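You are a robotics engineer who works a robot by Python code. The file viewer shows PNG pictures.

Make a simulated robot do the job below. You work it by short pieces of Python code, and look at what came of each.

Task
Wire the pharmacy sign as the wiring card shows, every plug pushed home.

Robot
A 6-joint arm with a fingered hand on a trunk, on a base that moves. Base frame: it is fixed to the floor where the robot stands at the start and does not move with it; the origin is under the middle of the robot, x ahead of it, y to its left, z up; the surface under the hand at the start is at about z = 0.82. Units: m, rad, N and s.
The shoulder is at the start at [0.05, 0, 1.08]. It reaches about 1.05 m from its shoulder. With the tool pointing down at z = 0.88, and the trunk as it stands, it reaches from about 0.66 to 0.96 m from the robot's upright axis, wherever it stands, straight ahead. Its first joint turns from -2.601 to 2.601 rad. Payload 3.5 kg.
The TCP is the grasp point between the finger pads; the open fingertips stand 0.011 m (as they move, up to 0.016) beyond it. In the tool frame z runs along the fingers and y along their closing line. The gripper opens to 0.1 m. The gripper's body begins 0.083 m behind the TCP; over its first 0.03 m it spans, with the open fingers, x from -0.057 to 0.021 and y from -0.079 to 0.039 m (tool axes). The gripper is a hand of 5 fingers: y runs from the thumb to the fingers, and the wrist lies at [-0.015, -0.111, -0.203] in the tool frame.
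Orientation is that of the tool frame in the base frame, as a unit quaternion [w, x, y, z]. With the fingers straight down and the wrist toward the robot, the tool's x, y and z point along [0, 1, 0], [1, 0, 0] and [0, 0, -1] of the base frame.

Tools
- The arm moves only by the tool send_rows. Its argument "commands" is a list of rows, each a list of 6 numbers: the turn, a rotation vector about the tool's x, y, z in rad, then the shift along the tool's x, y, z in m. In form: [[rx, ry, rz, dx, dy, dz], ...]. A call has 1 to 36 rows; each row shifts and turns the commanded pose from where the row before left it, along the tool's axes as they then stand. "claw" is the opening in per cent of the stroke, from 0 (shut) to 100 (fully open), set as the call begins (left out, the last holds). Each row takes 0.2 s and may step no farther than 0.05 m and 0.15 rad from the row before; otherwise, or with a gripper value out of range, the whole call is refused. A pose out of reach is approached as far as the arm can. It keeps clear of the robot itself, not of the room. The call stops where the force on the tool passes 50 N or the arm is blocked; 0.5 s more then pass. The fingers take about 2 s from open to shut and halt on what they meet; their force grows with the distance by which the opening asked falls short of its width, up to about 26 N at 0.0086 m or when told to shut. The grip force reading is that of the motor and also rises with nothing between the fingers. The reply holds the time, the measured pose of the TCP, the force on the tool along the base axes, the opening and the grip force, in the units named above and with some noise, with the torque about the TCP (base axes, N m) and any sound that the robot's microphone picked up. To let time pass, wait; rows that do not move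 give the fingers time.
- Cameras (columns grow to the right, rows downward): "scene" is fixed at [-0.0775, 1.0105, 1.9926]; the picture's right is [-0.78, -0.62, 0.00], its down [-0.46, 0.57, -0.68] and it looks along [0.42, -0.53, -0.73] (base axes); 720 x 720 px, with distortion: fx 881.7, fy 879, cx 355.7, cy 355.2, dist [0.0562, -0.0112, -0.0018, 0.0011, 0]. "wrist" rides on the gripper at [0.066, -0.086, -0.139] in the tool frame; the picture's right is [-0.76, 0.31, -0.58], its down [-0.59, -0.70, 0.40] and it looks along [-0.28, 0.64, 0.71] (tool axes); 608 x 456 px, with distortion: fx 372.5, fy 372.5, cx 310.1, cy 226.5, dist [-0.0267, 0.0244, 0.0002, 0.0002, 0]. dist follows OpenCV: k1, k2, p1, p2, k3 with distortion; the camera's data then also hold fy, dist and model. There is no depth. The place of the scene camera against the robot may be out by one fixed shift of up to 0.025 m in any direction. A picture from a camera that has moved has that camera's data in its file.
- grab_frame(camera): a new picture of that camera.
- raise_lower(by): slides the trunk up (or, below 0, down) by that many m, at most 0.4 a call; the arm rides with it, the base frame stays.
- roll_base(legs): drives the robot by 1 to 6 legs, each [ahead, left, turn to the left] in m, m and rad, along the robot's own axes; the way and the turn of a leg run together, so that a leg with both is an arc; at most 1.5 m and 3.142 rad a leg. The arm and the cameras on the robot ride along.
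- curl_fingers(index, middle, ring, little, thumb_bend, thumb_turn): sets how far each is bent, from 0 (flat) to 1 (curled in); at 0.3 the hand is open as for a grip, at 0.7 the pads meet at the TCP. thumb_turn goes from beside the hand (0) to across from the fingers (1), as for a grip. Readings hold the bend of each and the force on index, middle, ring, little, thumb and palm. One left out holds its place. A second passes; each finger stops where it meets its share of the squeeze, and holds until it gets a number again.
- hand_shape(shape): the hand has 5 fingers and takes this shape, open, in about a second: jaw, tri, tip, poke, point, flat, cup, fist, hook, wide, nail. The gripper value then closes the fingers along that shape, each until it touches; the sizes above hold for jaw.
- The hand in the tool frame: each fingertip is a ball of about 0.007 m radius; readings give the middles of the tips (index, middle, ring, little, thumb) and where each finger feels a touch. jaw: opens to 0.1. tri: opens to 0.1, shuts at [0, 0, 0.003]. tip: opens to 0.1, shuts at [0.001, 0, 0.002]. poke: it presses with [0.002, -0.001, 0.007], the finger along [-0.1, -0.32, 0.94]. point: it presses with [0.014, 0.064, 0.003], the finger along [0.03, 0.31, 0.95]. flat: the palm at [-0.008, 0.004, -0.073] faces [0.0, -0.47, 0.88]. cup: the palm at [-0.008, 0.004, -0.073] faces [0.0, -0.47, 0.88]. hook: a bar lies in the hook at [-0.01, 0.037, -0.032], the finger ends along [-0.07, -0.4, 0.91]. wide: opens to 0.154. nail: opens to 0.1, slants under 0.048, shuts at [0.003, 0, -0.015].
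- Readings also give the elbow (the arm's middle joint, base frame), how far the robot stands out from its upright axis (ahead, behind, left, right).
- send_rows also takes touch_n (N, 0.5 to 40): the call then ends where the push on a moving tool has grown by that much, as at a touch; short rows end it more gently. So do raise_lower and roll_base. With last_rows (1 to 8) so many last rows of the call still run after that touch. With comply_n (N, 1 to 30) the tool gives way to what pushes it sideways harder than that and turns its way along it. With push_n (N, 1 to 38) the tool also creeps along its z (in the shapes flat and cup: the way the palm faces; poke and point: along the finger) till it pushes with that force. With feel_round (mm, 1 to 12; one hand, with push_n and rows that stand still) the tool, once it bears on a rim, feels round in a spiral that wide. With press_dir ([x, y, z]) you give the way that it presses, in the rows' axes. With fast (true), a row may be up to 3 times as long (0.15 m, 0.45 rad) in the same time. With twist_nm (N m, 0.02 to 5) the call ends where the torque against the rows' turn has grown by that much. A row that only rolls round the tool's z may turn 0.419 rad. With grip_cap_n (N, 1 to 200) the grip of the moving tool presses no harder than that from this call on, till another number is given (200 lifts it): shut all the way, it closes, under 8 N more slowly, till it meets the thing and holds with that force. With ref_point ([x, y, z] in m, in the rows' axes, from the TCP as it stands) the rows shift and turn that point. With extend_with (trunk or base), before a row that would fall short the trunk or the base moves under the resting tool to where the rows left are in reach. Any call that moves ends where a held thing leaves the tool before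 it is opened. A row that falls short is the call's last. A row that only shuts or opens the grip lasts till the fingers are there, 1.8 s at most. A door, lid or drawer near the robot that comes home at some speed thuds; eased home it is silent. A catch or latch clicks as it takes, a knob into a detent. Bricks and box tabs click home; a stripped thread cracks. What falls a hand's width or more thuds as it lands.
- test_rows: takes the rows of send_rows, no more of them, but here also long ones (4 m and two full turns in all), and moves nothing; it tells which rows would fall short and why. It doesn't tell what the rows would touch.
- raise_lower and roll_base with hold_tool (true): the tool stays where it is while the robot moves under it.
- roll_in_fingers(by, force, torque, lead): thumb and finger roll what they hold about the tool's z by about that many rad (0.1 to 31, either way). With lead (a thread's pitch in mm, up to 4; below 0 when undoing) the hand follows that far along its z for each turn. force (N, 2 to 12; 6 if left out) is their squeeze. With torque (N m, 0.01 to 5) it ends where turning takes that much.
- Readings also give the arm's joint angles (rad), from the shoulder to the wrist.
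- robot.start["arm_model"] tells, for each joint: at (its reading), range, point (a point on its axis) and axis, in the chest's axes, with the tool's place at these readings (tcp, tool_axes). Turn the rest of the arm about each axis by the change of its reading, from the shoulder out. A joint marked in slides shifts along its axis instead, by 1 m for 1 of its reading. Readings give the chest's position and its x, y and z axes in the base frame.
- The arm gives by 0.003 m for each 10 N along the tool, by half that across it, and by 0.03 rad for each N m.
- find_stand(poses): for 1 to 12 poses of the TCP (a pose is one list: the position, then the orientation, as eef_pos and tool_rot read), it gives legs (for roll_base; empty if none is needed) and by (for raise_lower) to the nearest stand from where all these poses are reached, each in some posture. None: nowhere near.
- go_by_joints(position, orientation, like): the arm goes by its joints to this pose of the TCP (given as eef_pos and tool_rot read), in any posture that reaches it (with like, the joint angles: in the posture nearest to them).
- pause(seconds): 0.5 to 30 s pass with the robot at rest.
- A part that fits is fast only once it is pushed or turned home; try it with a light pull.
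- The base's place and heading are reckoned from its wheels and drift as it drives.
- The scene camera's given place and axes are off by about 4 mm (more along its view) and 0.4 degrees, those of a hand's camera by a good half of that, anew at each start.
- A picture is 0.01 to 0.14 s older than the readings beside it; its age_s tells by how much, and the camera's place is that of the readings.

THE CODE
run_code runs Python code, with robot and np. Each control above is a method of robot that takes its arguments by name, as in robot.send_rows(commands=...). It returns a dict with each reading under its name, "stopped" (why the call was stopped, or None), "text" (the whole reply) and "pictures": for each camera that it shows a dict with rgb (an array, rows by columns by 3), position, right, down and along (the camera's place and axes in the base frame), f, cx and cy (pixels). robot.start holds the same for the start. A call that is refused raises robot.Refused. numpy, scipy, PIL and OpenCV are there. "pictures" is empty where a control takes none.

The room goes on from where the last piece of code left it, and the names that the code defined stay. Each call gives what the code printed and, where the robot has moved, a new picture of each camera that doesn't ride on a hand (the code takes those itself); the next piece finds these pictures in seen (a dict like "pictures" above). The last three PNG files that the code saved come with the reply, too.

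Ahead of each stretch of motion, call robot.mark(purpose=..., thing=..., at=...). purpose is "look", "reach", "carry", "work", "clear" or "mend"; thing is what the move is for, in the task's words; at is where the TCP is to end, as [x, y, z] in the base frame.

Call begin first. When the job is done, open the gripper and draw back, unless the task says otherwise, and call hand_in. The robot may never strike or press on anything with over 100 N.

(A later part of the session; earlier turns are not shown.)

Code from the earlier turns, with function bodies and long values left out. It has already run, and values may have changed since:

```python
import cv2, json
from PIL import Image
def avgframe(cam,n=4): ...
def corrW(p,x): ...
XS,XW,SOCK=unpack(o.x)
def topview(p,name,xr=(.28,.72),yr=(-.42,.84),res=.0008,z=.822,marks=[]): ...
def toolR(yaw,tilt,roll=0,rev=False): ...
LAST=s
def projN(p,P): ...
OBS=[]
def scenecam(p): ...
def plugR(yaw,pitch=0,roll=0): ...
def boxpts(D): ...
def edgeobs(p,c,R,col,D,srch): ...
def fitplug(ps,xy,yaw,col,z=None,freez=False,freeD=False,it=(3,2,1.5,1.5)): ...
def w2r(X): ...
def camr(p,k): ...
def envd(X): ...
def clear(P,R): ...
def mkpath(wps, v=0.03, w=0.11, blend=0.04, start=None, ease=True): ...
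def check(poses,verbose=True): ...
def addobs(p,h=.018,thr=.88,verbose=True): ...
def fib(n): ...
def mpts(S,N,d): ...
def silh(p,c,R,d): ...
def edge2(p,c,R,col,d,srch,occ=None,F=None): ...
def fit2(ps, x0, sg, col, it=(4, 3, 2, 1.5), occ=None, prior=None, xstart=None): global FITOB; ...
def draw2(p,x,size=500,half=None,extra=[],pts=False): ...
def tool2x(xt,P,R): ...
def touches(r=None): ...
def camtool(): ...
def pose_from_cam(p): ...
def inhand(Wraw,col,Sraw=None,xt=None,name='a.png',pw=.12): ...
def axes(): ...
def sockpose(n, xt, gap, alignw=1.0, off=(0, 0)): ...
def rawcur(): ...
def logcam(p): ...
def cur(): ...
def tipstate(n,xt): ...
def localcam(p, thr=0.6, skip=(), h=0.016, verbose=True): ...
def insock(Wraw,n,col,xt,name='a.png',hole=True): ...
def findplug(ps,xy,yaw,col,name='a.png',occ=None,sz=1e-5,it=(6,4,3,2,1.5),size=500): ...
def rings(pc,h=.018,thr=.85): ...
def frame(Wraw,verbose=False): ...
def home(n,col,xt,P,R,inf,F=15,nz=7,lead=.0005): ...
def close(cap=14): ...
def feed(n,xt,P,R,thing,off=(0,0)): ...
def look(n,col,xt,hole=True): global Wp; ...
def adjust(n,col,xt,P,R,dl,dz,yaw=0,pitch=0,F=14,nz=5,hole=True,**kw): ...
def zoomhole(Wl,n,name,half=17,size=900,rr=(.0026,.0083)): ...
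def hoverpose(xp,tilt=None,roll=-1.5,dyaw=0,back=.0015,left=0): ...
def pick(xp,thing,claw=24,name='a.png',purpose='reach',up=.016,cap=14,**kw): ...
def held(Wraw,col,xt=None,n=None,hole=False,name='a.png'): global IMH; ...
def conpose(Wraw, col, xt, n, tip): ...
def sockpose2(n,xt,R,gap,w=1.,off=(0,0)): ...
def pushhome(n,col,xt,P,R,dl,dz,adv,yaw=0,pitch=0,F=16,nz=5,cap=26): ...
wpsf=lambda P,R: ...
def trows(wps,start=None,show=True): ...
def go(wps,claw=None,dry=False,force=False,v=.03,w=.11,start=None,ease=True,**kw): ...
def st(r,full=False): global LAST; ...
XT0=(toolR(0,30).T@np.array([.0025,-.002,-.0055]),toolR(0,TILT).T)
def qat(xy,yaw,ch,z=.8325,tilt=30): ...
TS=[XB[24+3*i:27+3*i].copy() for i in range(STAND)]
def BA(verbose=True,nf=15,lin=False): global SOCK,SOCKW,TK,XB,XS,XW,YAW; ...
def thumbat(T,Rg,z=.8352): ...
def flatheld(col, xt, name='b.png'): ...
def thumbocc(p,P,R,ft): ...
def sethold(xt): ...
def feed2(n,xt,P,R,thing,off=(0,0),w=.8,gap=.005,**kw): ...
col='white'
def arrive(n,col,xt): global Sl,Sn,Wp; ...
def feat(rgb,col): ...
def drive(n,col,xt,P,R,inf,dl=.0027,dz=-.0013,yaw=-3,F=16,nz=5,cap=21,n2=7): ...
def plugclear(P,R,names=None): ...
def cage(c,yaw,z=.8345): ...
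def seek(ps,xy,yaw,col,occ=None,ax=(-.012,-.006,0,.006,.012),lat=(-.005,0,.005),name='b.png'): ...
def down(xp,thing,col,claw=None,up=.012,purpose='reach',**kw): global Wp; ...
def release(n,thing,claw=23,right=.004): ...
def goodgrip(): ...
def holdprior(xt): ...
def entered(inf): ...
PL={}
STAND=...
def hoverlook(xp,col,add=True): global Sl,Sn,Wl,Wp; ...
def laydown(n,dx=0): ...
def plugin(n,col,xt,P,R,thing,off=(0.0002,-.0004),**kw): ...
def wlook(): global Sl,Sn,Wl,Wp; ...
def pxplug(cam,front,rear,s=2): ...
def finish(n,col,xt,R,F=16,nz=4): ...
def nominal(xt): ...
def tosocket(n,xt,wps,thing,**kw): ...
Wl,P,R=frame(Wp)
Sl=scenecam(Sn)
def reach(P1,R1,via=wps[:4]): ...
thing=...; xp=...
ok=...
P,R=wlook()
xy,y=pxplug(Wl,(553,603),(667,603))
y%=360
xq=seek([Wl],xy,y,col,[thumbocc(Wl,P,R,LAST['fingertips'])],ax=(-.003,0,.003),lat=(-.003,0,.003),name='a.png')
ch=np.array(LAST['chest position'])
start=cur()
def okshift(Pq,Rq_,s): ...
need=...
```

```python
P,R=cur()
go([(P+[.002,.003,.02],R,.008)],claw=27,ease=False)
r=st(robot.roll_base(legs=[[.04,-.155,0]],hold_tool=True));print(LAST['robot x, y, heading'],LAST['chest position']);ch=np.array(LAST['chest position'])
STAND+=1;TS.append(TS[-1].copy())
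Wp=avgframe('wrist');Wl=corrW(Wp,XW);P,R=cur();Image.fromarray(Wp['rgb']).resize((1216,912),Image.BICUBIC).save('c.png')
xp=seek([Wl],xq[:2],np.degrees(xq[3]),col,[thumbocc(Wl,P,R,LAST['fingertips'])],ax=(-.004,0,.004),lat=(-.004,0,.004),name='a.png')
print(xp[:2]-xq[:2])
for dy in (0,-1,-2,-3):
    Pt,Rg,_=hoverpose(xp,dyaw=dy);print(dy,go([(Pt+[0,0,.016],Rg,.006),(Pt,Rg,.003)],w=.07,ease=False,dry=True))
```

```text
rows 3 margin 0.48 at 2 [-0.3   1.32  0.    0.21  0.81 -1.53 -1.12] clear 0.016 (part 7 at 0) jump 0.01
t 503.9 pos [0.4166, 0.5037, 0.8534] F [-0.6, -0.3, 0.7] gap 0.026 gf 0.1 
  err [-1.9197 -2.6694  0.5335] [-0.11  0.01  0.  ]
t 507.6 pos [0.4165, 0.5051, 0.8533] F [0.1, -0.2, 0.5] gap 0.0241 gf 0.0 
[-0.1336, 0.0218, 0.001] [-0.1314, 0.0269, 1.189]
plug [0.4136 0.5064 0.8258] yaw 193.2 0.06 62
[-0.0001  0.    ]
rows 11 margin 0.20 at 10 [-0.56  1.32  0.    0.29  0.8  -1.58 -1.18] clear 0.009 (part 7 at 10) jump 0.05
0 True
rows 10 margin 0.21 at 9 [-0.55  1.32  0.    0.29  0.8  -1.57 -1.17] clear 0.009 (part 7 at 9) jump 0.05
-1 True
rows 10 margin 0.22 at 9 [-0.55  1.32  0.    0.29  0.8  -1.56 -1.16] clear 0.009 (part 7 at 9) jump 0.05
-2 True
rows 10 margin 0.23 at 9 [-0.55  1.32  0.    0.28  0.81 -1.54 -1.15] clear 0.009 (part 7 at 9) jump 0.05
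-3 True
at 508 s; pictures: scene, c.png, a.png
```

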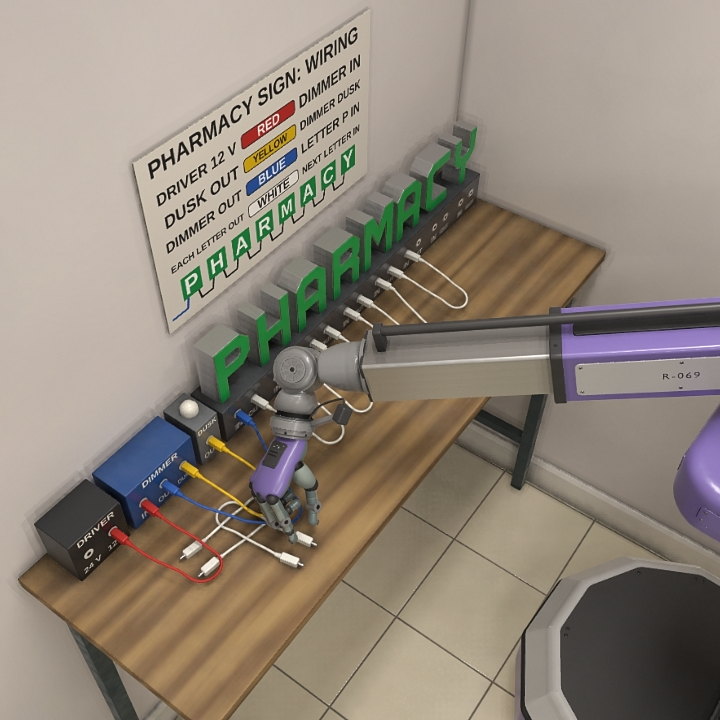

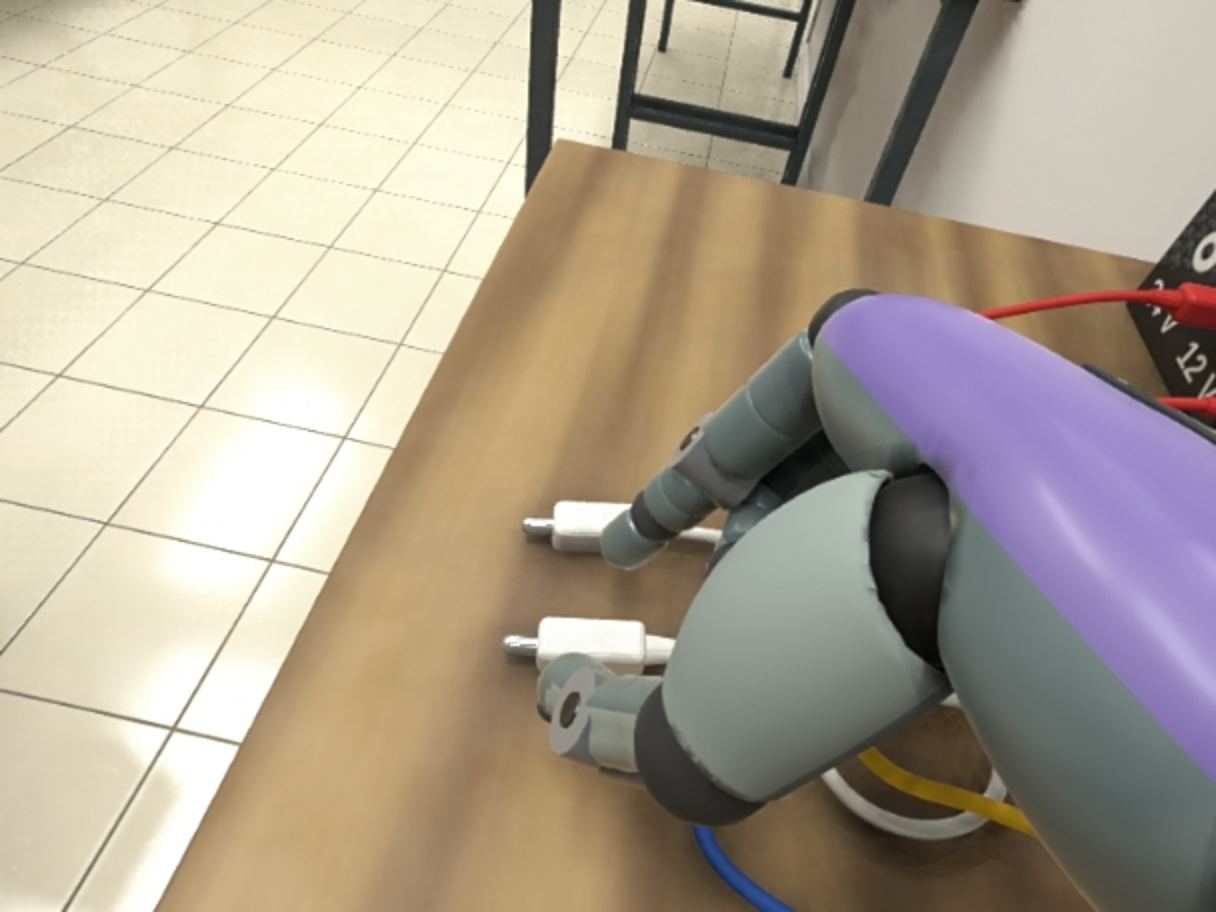

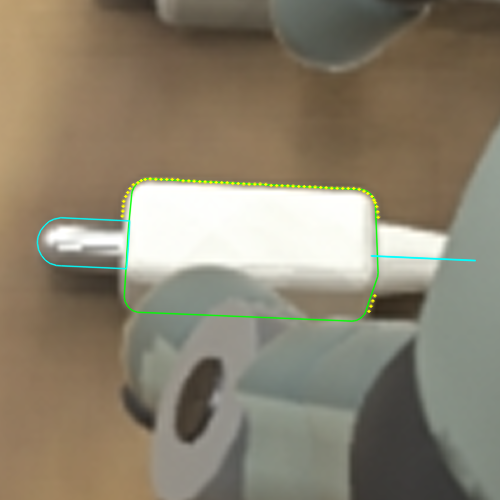

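```python
def goodgrip():
    ft=LAST['fingertips'];f=LAST['finger forces'];return min(f[0],f[4])>7 and .009<ft[0][1]<.0165 and abs(ft[0][0]-ft[4][0])<.004
ok,xq=down(xp,thing,col,up=.016,back=.0015,left=.0008)
if ok:
    ok=close(16);xt=flatheld(col,XT0,'a.png');holdprior(xt);print(goodgrip())
```

```text
rows 13 margin 0.19 at 12 [-0.56  1.31  0.    0.29  0.8  -1.57 -1.18] clear 0.003 (part 7 at 12) jump 0.05
t 510.6 pos [0.4172, 0.5092, 0.8336] F [0.1, 0.2, 0.8] gap 0.0254 gf 0.1 STOP stopped in row 13: the force on the tool changed by as much as
  err [-0.7744  1.8264  7.4374] [-0.26  0.11 -1.05]
plug [0.4122 0.5084 0.8258] yaw 193.0 0.37 123
z 0.8338 hand off [-0.6  0.3  1.4] dyaw -0.2 [0.1, 0.0, 0.0, 0.0, 0.0, 0.1] [0.0, 0.0204, 0.0041] [-0.0003, -0.0228, 0.0039]
t 513.0 pos [0.4169, 0.509, 0.8328] F [0.5, -1.3, 3.7] gap 0.0085 gf 15.7 
[12.6, 0.0, 0.0, 0.1, 16.2, 0.0] [0.0033, 0.0119, 0.0031] [0.0009, -0.0088, 0.0028]
flat in hand [ 5.9 -1.4 -4. ] ypr [13.4  0.1  1.3] z 0.8279 0.3 46
True
at 513 s; pictures: scene, b.png, a.png
```

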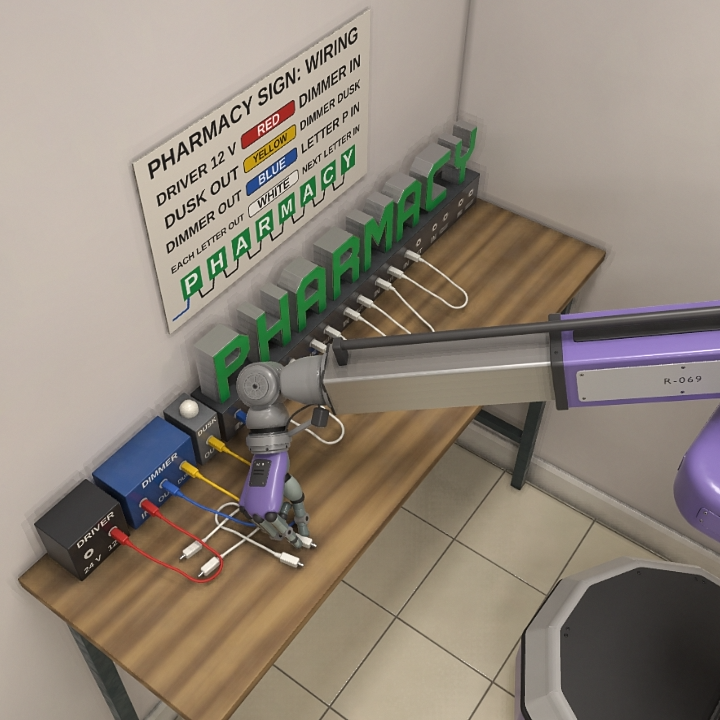

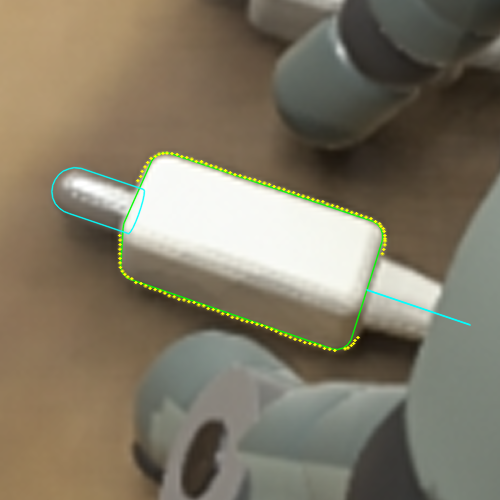

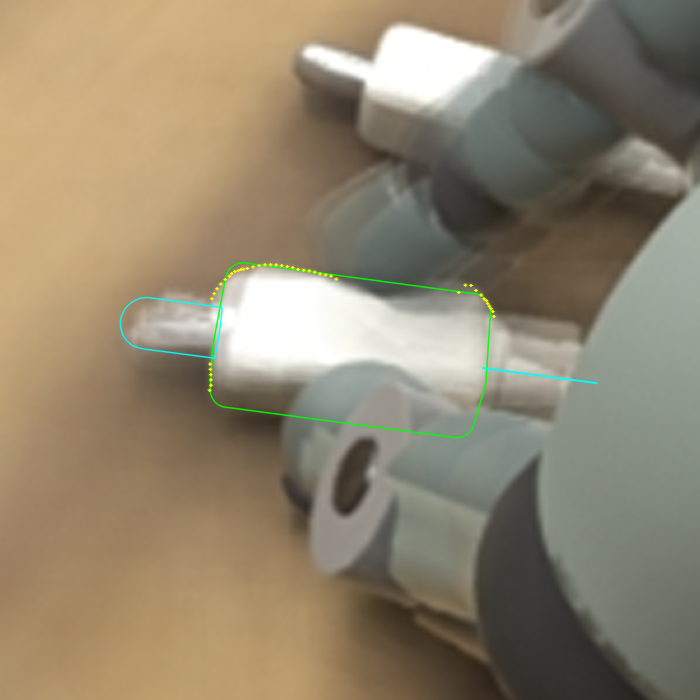

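```python
Wp=avgframe('wrist',3);Wl,P,R=frame(Wp)
r=robot.grab_frame(camera='wrist');print(r['text'][:700])
Image.fromarray(cv2.resize(np.ascontiguousarray(Wp['rgb'][200:380,220:400]),None,fx=5,fy=5,interpolation=cv2.INTER_CUBIC)).save('a.png')
```

```text
taken
at 513 s; pictures: a.png
```

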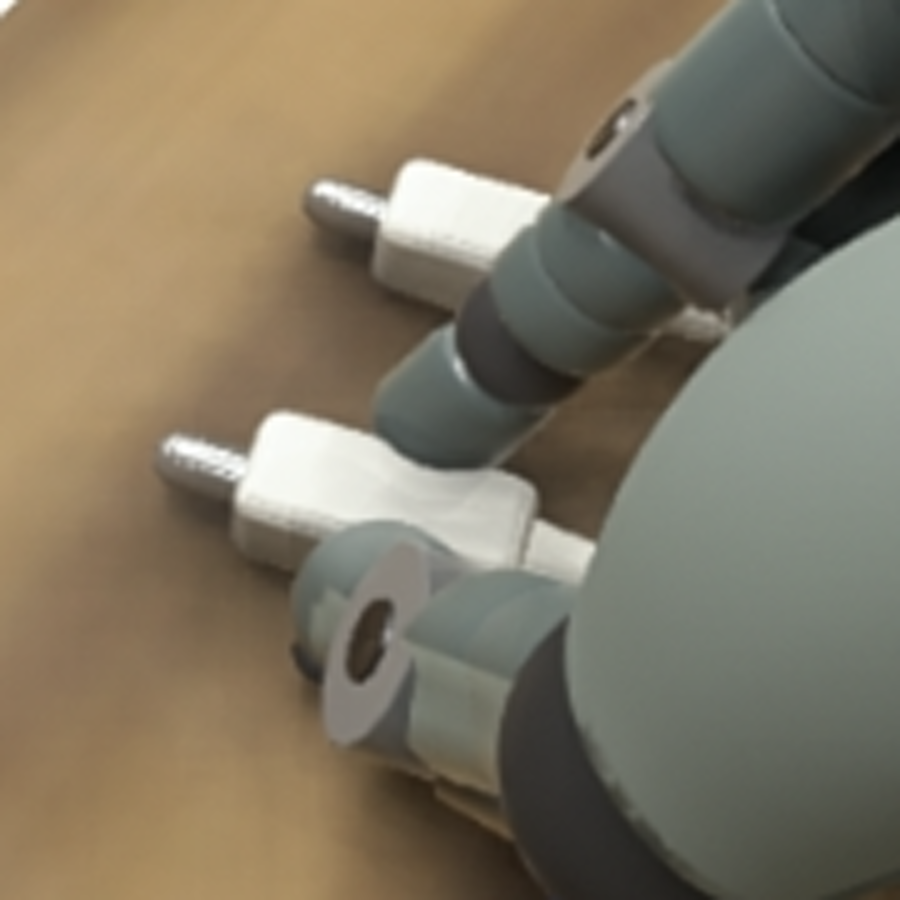

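```python
xt=flatheld(col,XT0,'a.png');holdprior(xt)
P,R=cur();n='A2out';thing='white cable A-C, first plug into second letter A OUT'
wps=[(P+[-.012,-.001,.010],toolR(191,30,-1.5),.008),(np.array([.345,.508,.852]),toolR(184,30,-1),.015),(np.array([.285,.512,.885]),toolR(178,30),.018)]
robot.mark(purpose='carry',thing=thing,at=sockpose(n,xt,.016,0)[0].tolist())
go(wps);print(LAST['finger forces'],LAST['fingertips'][0],LAST['fingertips'][4])
Wp=avgframe('wrist',2);Image.fromarray(Wp['rgb']).resize((1216,912),Image.BICUBIC).save('c.png')
Sn=avgframe('scene',4);Sl=scenecam(Sn);topview(Sl,'b.png',xr=(.28,.64),yr=(.36,.70),res=.0004)
```

```text
flat in hand [ 3.8 -1.2 -4.6] ypr [ 2.8 -0.1  0.4] z 0.8273 0.19 58
rows 13 margin 0.22 at 0 [-0.56  1.32  0.    0.29  0.8  -1.57 -1.16] clear 0.009 (part 7 at 0) jump 0.03
t 516.2 pos [0.2851, 0.5123, 0.8846] F [0.4, 0.5, -0.8] gap 0.0053 gf 7.5 
  err [-1.2135 -2.0379  0.2464] [ 0.49 -0.12  0.04]
[7.7, 0.0, 0.0, 0.1, 7.8, 0.0] [0.0016, 0.0128, 0.0026] [-0.001, -0.0098, 0.0031]
at 516 s; pictures: scene, a.png, c.png, b.png
```

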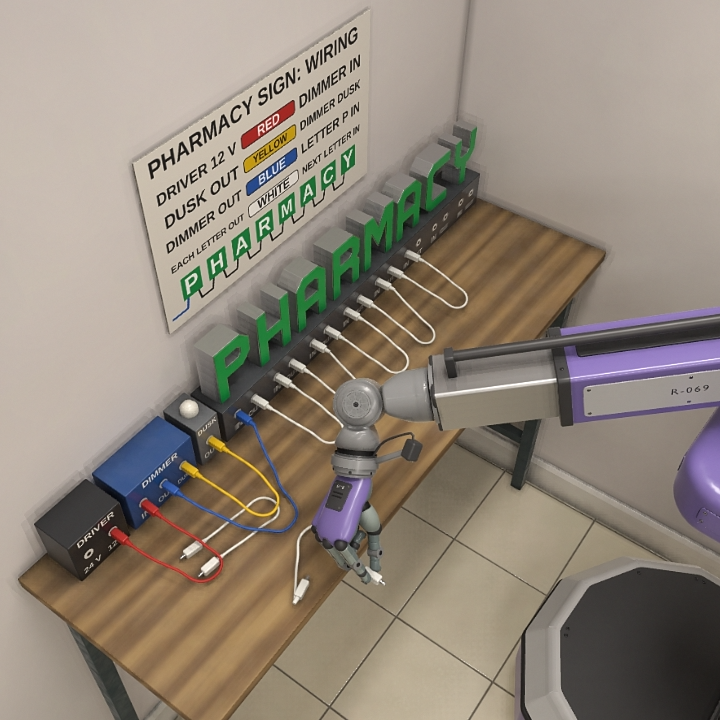

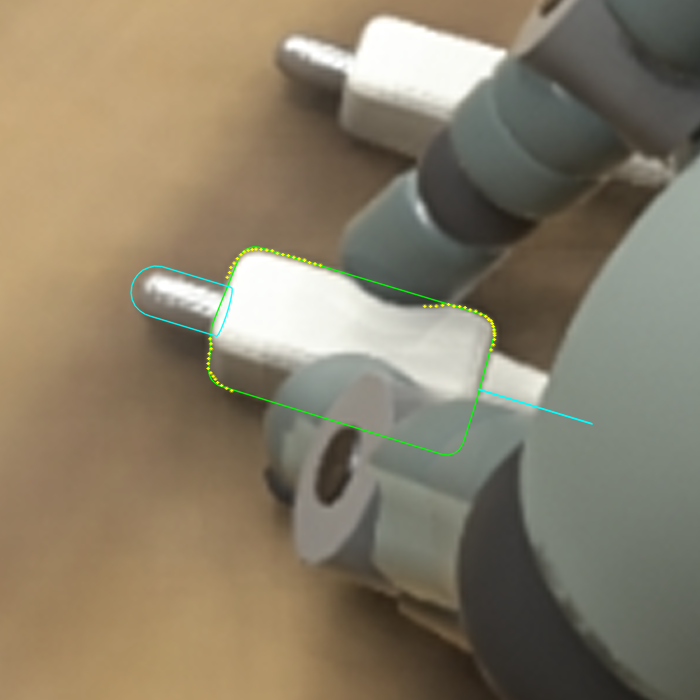

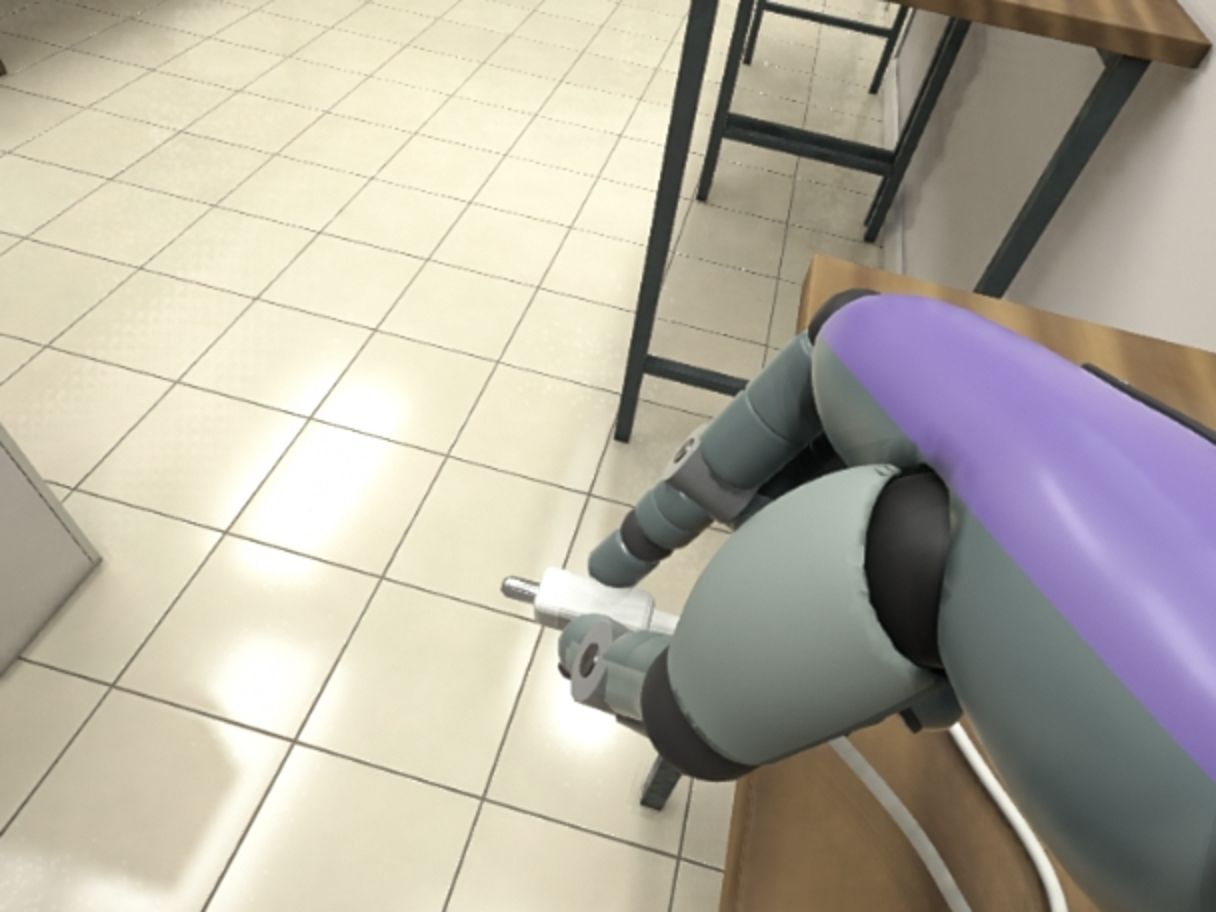

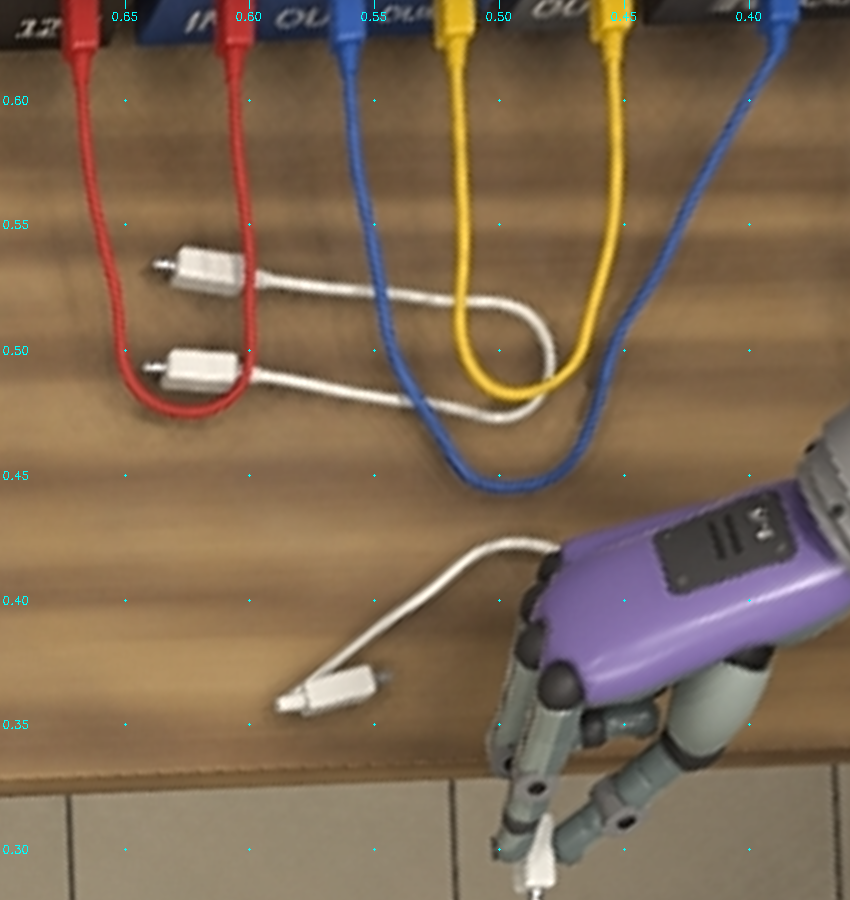

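```python
Pp,Rp=sockpose(n,nominal(xt),.016,0)
wps=[(np.array([.32,.525,1.0]),toolR(172,30),.03),(np.array([.345,.525,1.15]),toolR(160,30),.03),(np.array([.44,.42,1.20]),toolR(128,30),.035),(np.array([.535,.24,1.20]),toolR(88,30),.04),(np.array([.59,.02,1.20]),toolR(45,30),.04),(np.array([.615,-.13,1.185]),toolR(12,30),.03)]+laydown(n)
if go(wps,dry=True):
    go(wps[:7]);print(LAST['finger forces'],LAST['fingertips'][0],LAST['fingertips'][4])
    Wp=avgframe('wrist',1);Image.fromarray(Wp['rgb']).resize((1216,912),Image.BICUBIC).save('c.png')
```

```text
rows 49 margin 0.24 at 48 [ 0.15  1.46  0.    0.05 -0.69 -0.95  1.83] clear 0.068 (part 7 at 0) jump 0.09
rows 39 margin 0.25 at 24 [-0.1   1.92  0.    0.05  0.1  -1.12  0.63] clear 0.068 (part 7 at 0) jump 0.09
t 520.7 pos [0.5053, 0.2991, 1.2002] F [0.4, -0.3, 0.6] gap 0.0044 gf 7.2 
t 525.1 pos [0.6281, -0.1787, 1.1369] F [-0.9, 0.5, -0.2] gap 0.0069 gf 7.0 
  err [1.6544 1.98   1.2028] [-0.2   0.09  0.07]
[7.8, 0.0, 0.0, 0.1, 7.8, 0.0] [0.0007, 0.0129, 0.0034] [0.0005, -0.01, 0.0025]
at 525 s; pictures: scene, c.png
```

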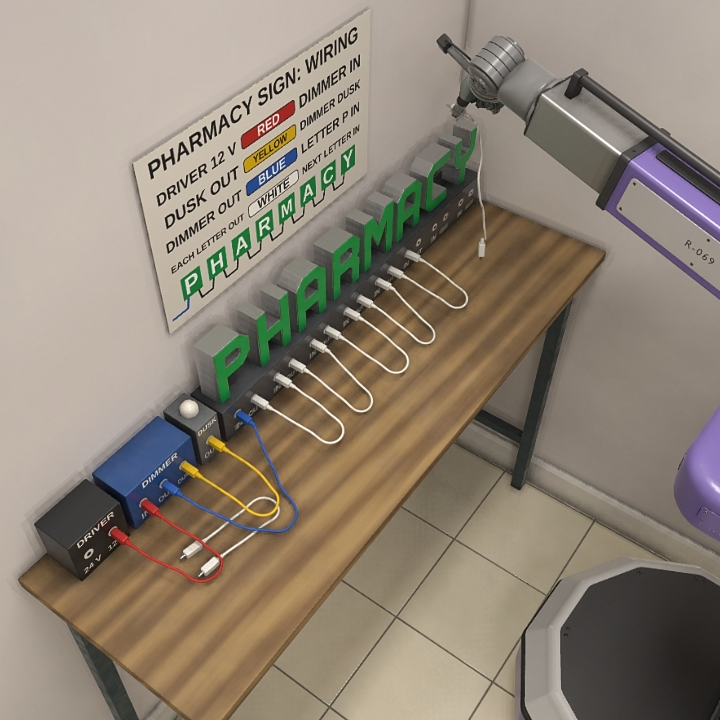

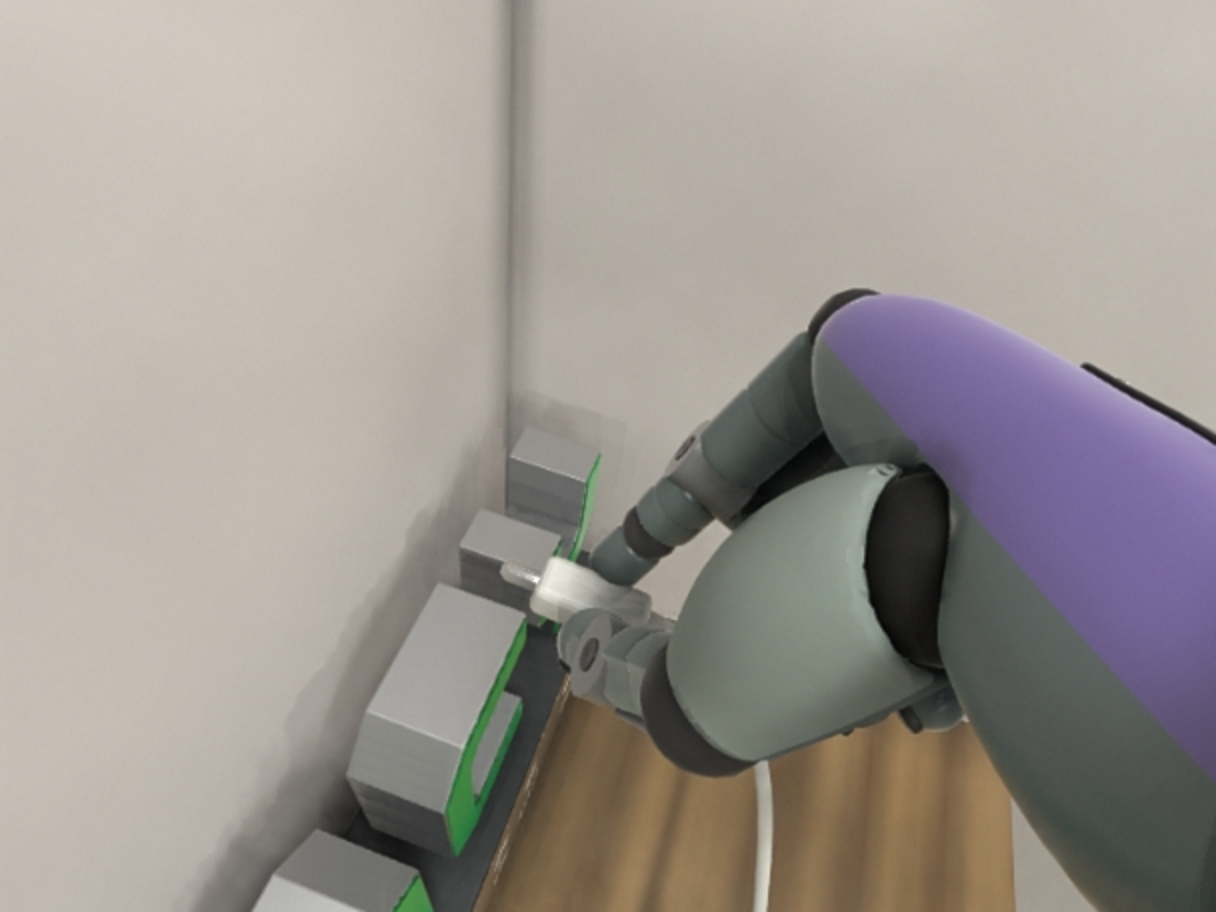

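```python
Pp,Rp=sockpose(n,nominal(xt),.018,0)
go(wps[7:]+[(Pp+[-.035,-.008,.025],Rp,.025),(Pp,Rp,.015)])
Wp=avgframe('wrist');dd=rings(corrW(Wp,XW),.024,.8);print({k:(uv-projN(corrW(Wp,XW),SOCK[k])).round(1).tolist() for k,uv in dd.items()})
TKold=TK
if dd:
    OBS.append(dict(p=Wp,k=STAND,uv=dd));BA(True,30,True)
    for k,x in PL.items():x[:3]=TK[0]@(TKold[0].T@(x[:3]-TKold[1]))+TK[1]
print(LAST['finger forces'],LAST['fingertips'][0],LAST['fingertips'][4])
xt,P,R,inf=held(Wp,col,xt,n);Image.fromarray(Wp['rgb']).resize((1216,912),Image.BICUBIC).save('c.png')
```

```text
rows 19 margin 0.25 at 11 [ 0.14  1.45  0.    0.05 -0.7  -0.95  1.84] clear 0.046 (part 7 at 18) jump 0.05
t 532.4 pos [0.6063, -0.1188, 0.8698] F [0.1, 0.5, 0.8] gap 0.0072 gf 7.3 
  err [ 0.9277  0.5415 -0.0105] [-0.14  0.1  -0.17]
{'A2out': [-2.6, 2.1], 'Cin': [-2.0, 1.2], 'Cout': [-1.7, 0.8]}
BA 40.6 698 XW [-1.109  -1.2772 -1.1588  2.2383 -0.4117  0.4046] row [0.6296 0.4136 0.0401 0.8654 0.098  0.04  ] T [ 1.1429 -0.6452  0.0387] yaw 2.3 d [-0.0278  0.1511  0.1772 -0.4539 -0.0788 -0.0091]
[7.6, 0.0, 0.0, 0.0, 7.6, 0.0] [0.0007, 0.0129, 0.0034] [-0.0008, -0.0091, 0.0031]
in hand [ 4.2 -1.8 -4.8] ypr [-1.7  0.7  1.6] mid [ 1.9 -2.6 -2.8] fit 0.13 61
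  vs socket: centre [-40.9  -1.9  -0.6] tip [-17.2  -2.7  -0.4] front gap 27.2 yaw,pitch [-1.9  0.6]
at 532 s; pictures: scene, a.png, c.png
```

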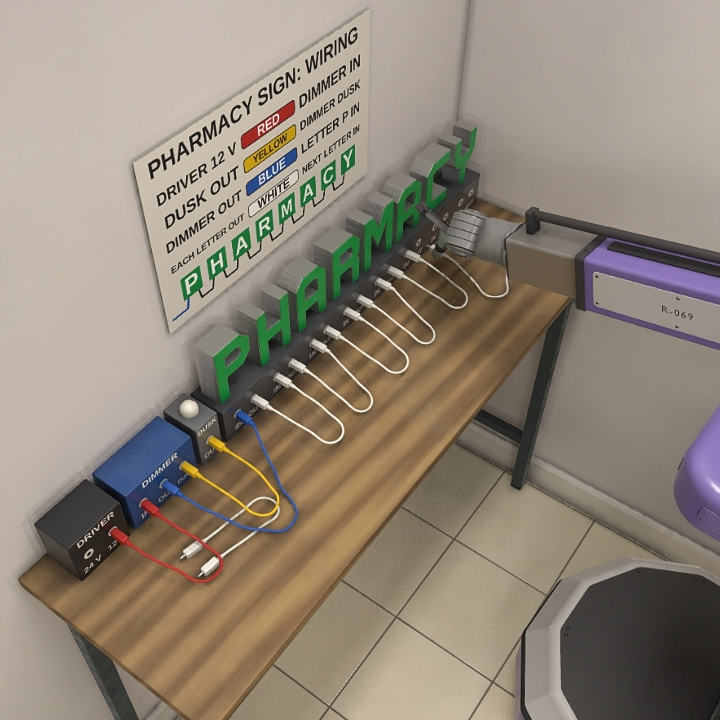

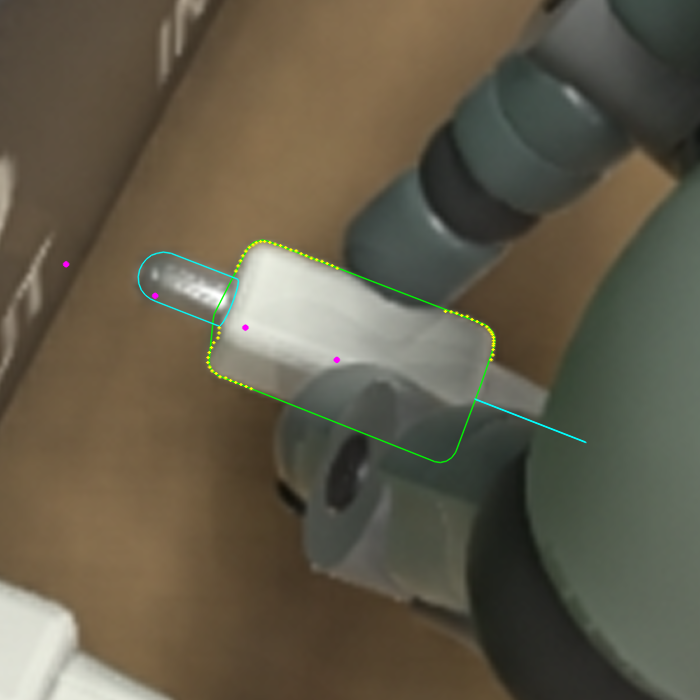

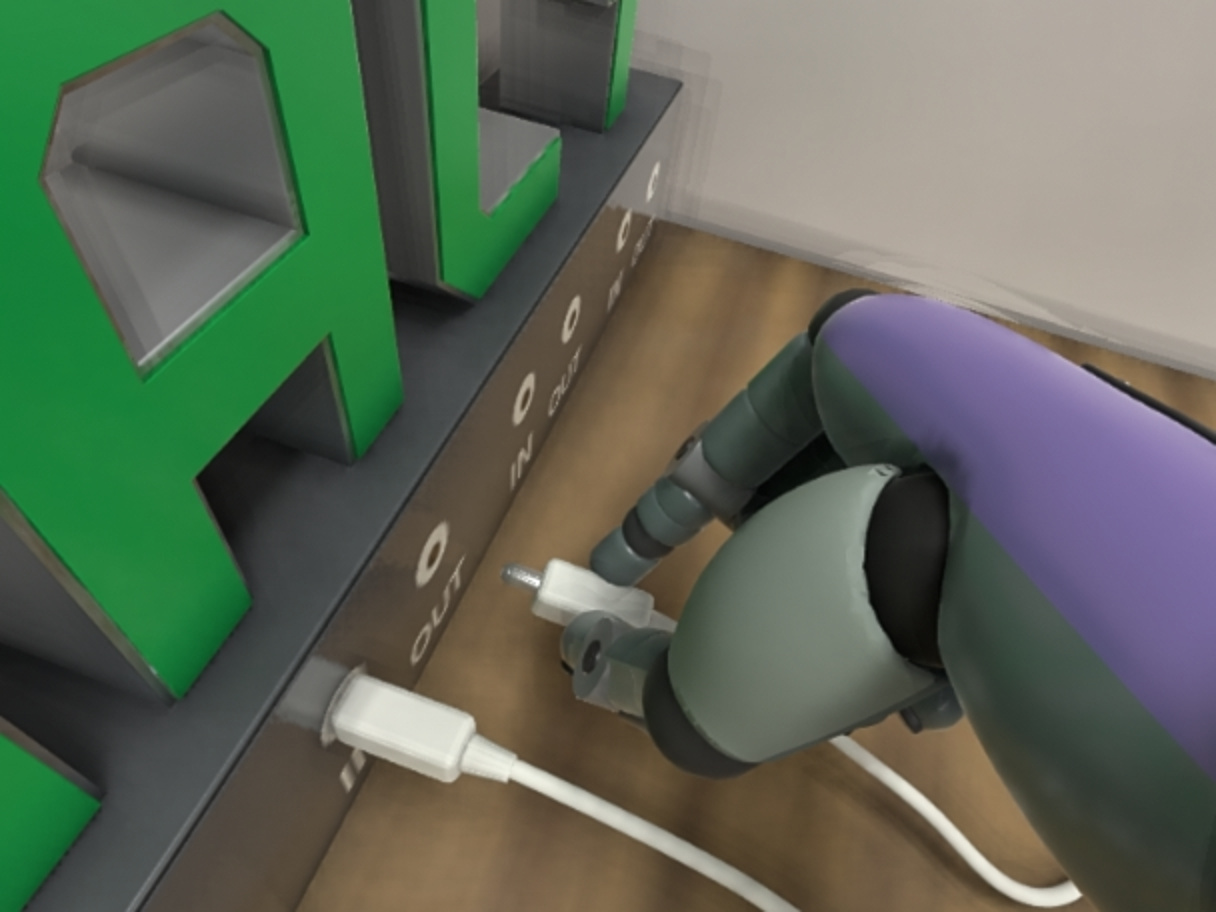

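```python
snap,xt,P,R,inf=plugin(n,col,xt,P,R,thing,dl=.0022,yaw=-2.5,nz=6)
```

```text
rows 11 margin 0.56 at 0 [ 0.06  1.31  0.    0.11 -0.79 -0.9   2.01] clear 0.025 (part 2 at 10) jump 0.01
t 535.0 pos [0.6244, -0.1168, 0.8704] F [-0.9, 0.4, -0.4] gap 0.0056 gf 12.4 STOP stopped in row 10: the force on the tool changed by as much as
  err [-7.0673 -2.031  -1.1661] [ 0.08 -0.19  0.08]
[13.2, 0.0, 0.0, 0.1, 13.2, 0.0] [0.0016, 0.0116, 0.0022] [-0.0008, -0.0091, 0.0031]
in hand [ 3.7 -1.4 -4.8] ypr [-0.7  0.3 -0.3] mid [ 1.8 -2.2 -2.4] fit 0.15 59
  vs socket: centre [-22.7  -0.1  -0.2] tip [ 1.   0.3 -0.3] front gap 9.0 yaw,pitch [ 1.  -0.2]
not home
at 535 s; pictures: scene, a.png, b.png
```

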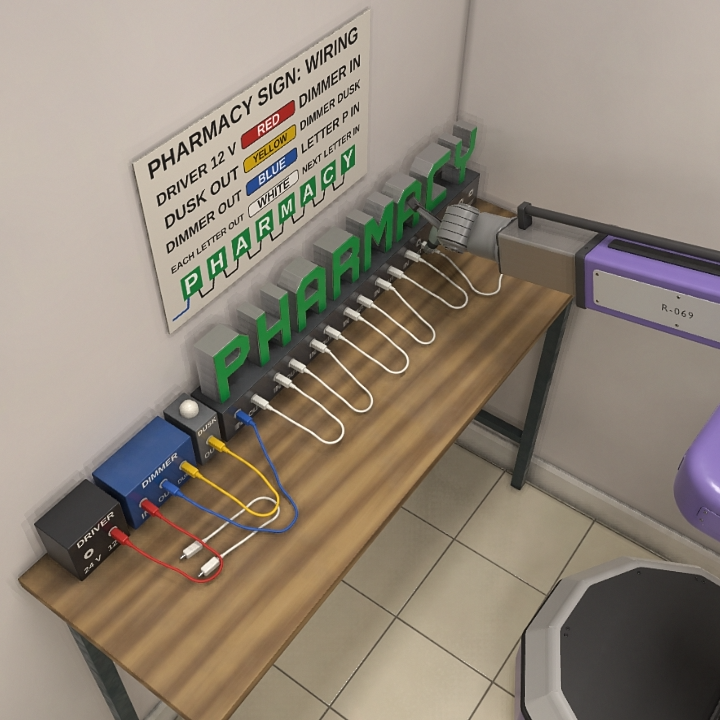

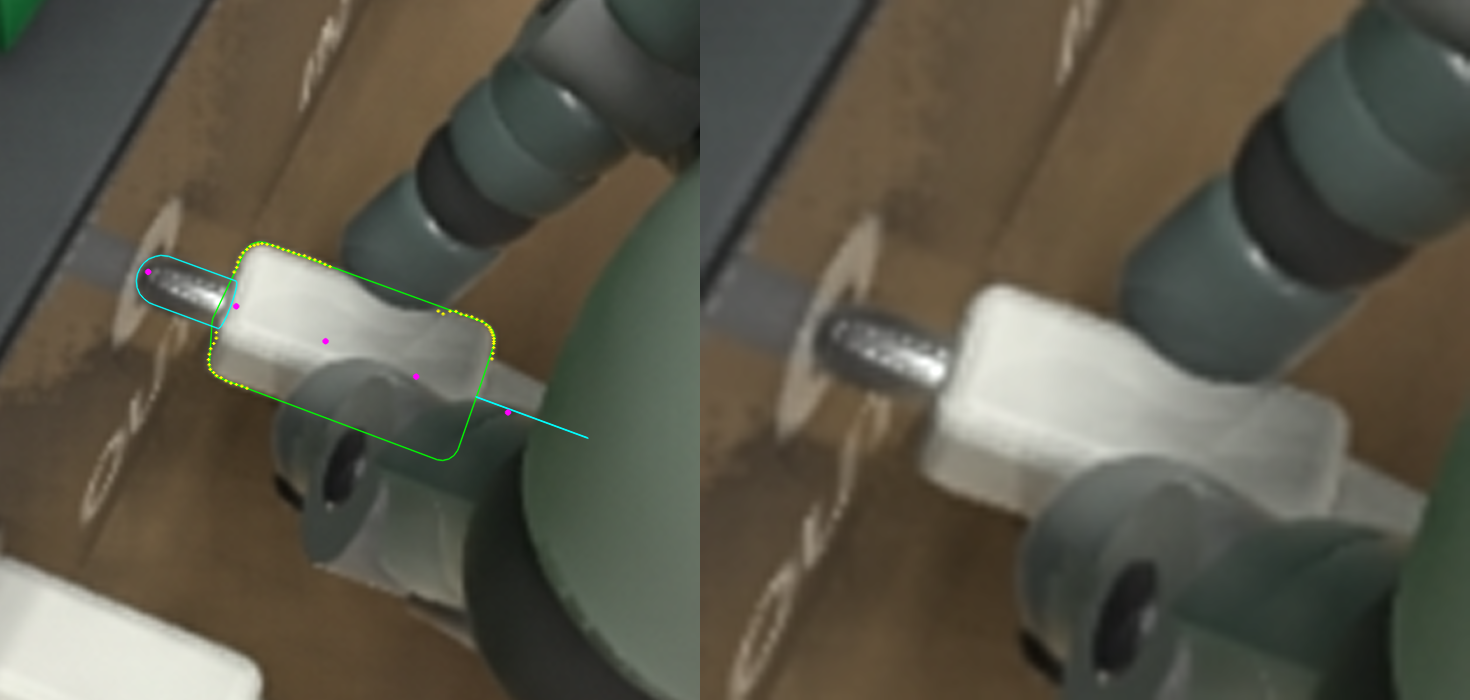

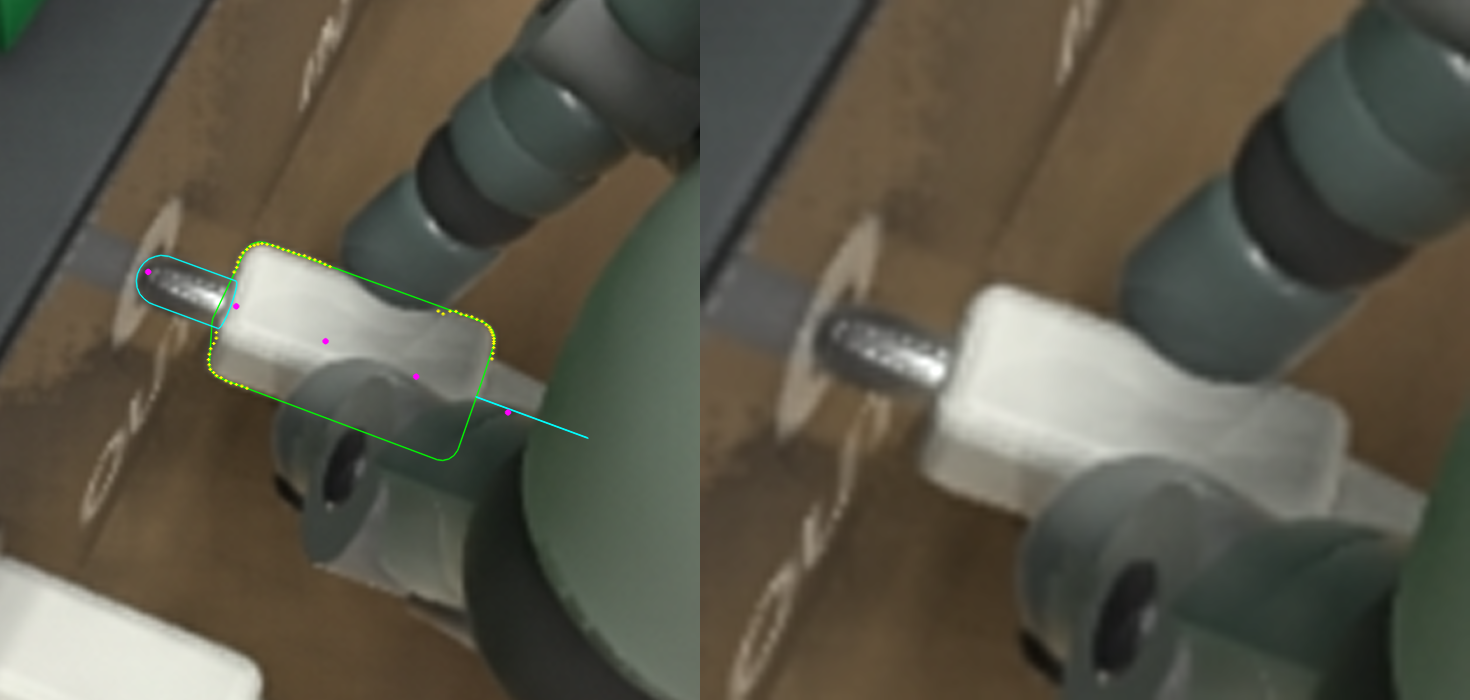

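```python
print(SOCK[n],P,cur()[0])
snap,xt,P,R,inf=adjust(n,col,xt,P,R,.0004,.0003,F=6,nz=3,hole=False)
```

```text
[ 0.652  -0.1165  0.8654] [ 0.6256 -0.1164  0.8701] [ 0.625  -0.1174  0.8687]
t 536.4 pos [0.6269, -0.1158, 0.8705] F [-2.4, -0.7, -0.9] gap 0.0075 gf 21.2 
    mean force: [-2.55, -1.19, -0.59]
[20.4, 0.0, 0.0, 0.0, 19.6, 0.1] [0.0016, 0.0116, 0.0022] [-0.0019, -0.0078, 0.0018]
in hand [ 3.1 -2.3 -4.9] ypr [-0.2 -0.3 -0.9] mid [ 1.3 -3.  -2.6] fit 0.18 60
  vs socket: centre [-21.1  -0.7   0.3] tip [ 2.5 -0.  -0.1] front gap 7.5 yaw,pitch [ 1.5 -0.9]
at 536 s; pictures: scene, a.png
```

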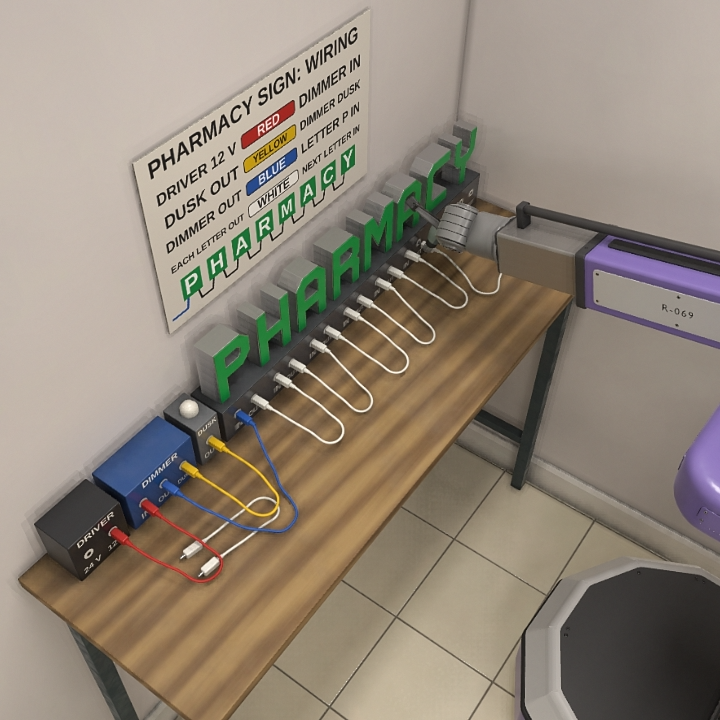

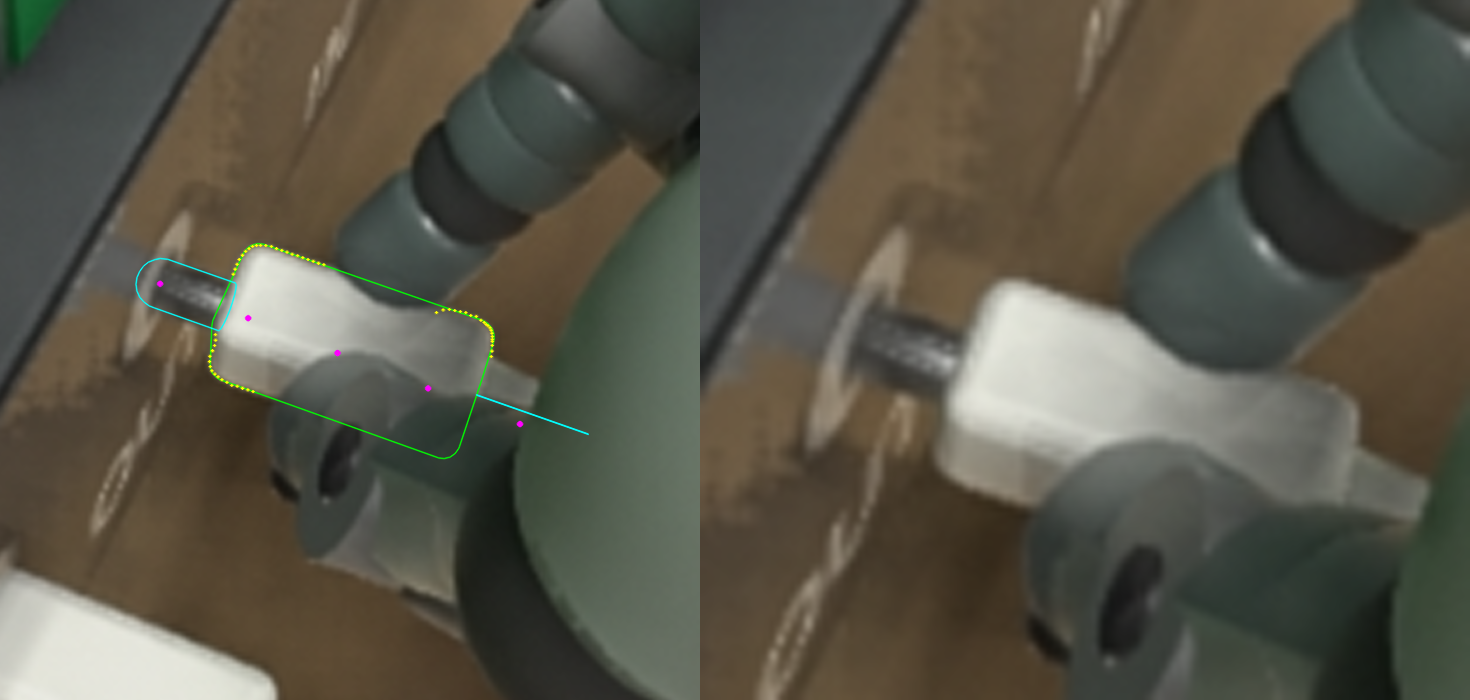

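```python
snap,xt,P,R,inf=drive(n,col,xt,P,R,inf,dl=.0016,yaw=-2.5,nz=5);print(snap)
```

```text
t 539.4 pos [0.6351, -0.1135, 0.8718] F [-13.7, -1.1, 3.4] gap 0.0058 gf 21.1 
    mean force: [-11.04, -2.47, 2.98] | heard: snap
[21.6, 0.0, 0.0, 0.0, 20.8, 0.0] [0.0014, 0.0132, 0.0029] [-0.002, -0.008, 0.0025]
in hand [ 1.7 -2.8 -4.8] ypr [ 0.7 -1.1 -0.6] mid [ 0.8 -3.4 -2.2] fit 0.14 30
  vs socket: centre [-14.7   0.    0.5] tip [ 9.  -0.1 -0.3] front gap 1.0 yaw,pitch [-0.3 -1.9]
True
at 539 s; pictures: scene, a.png
```

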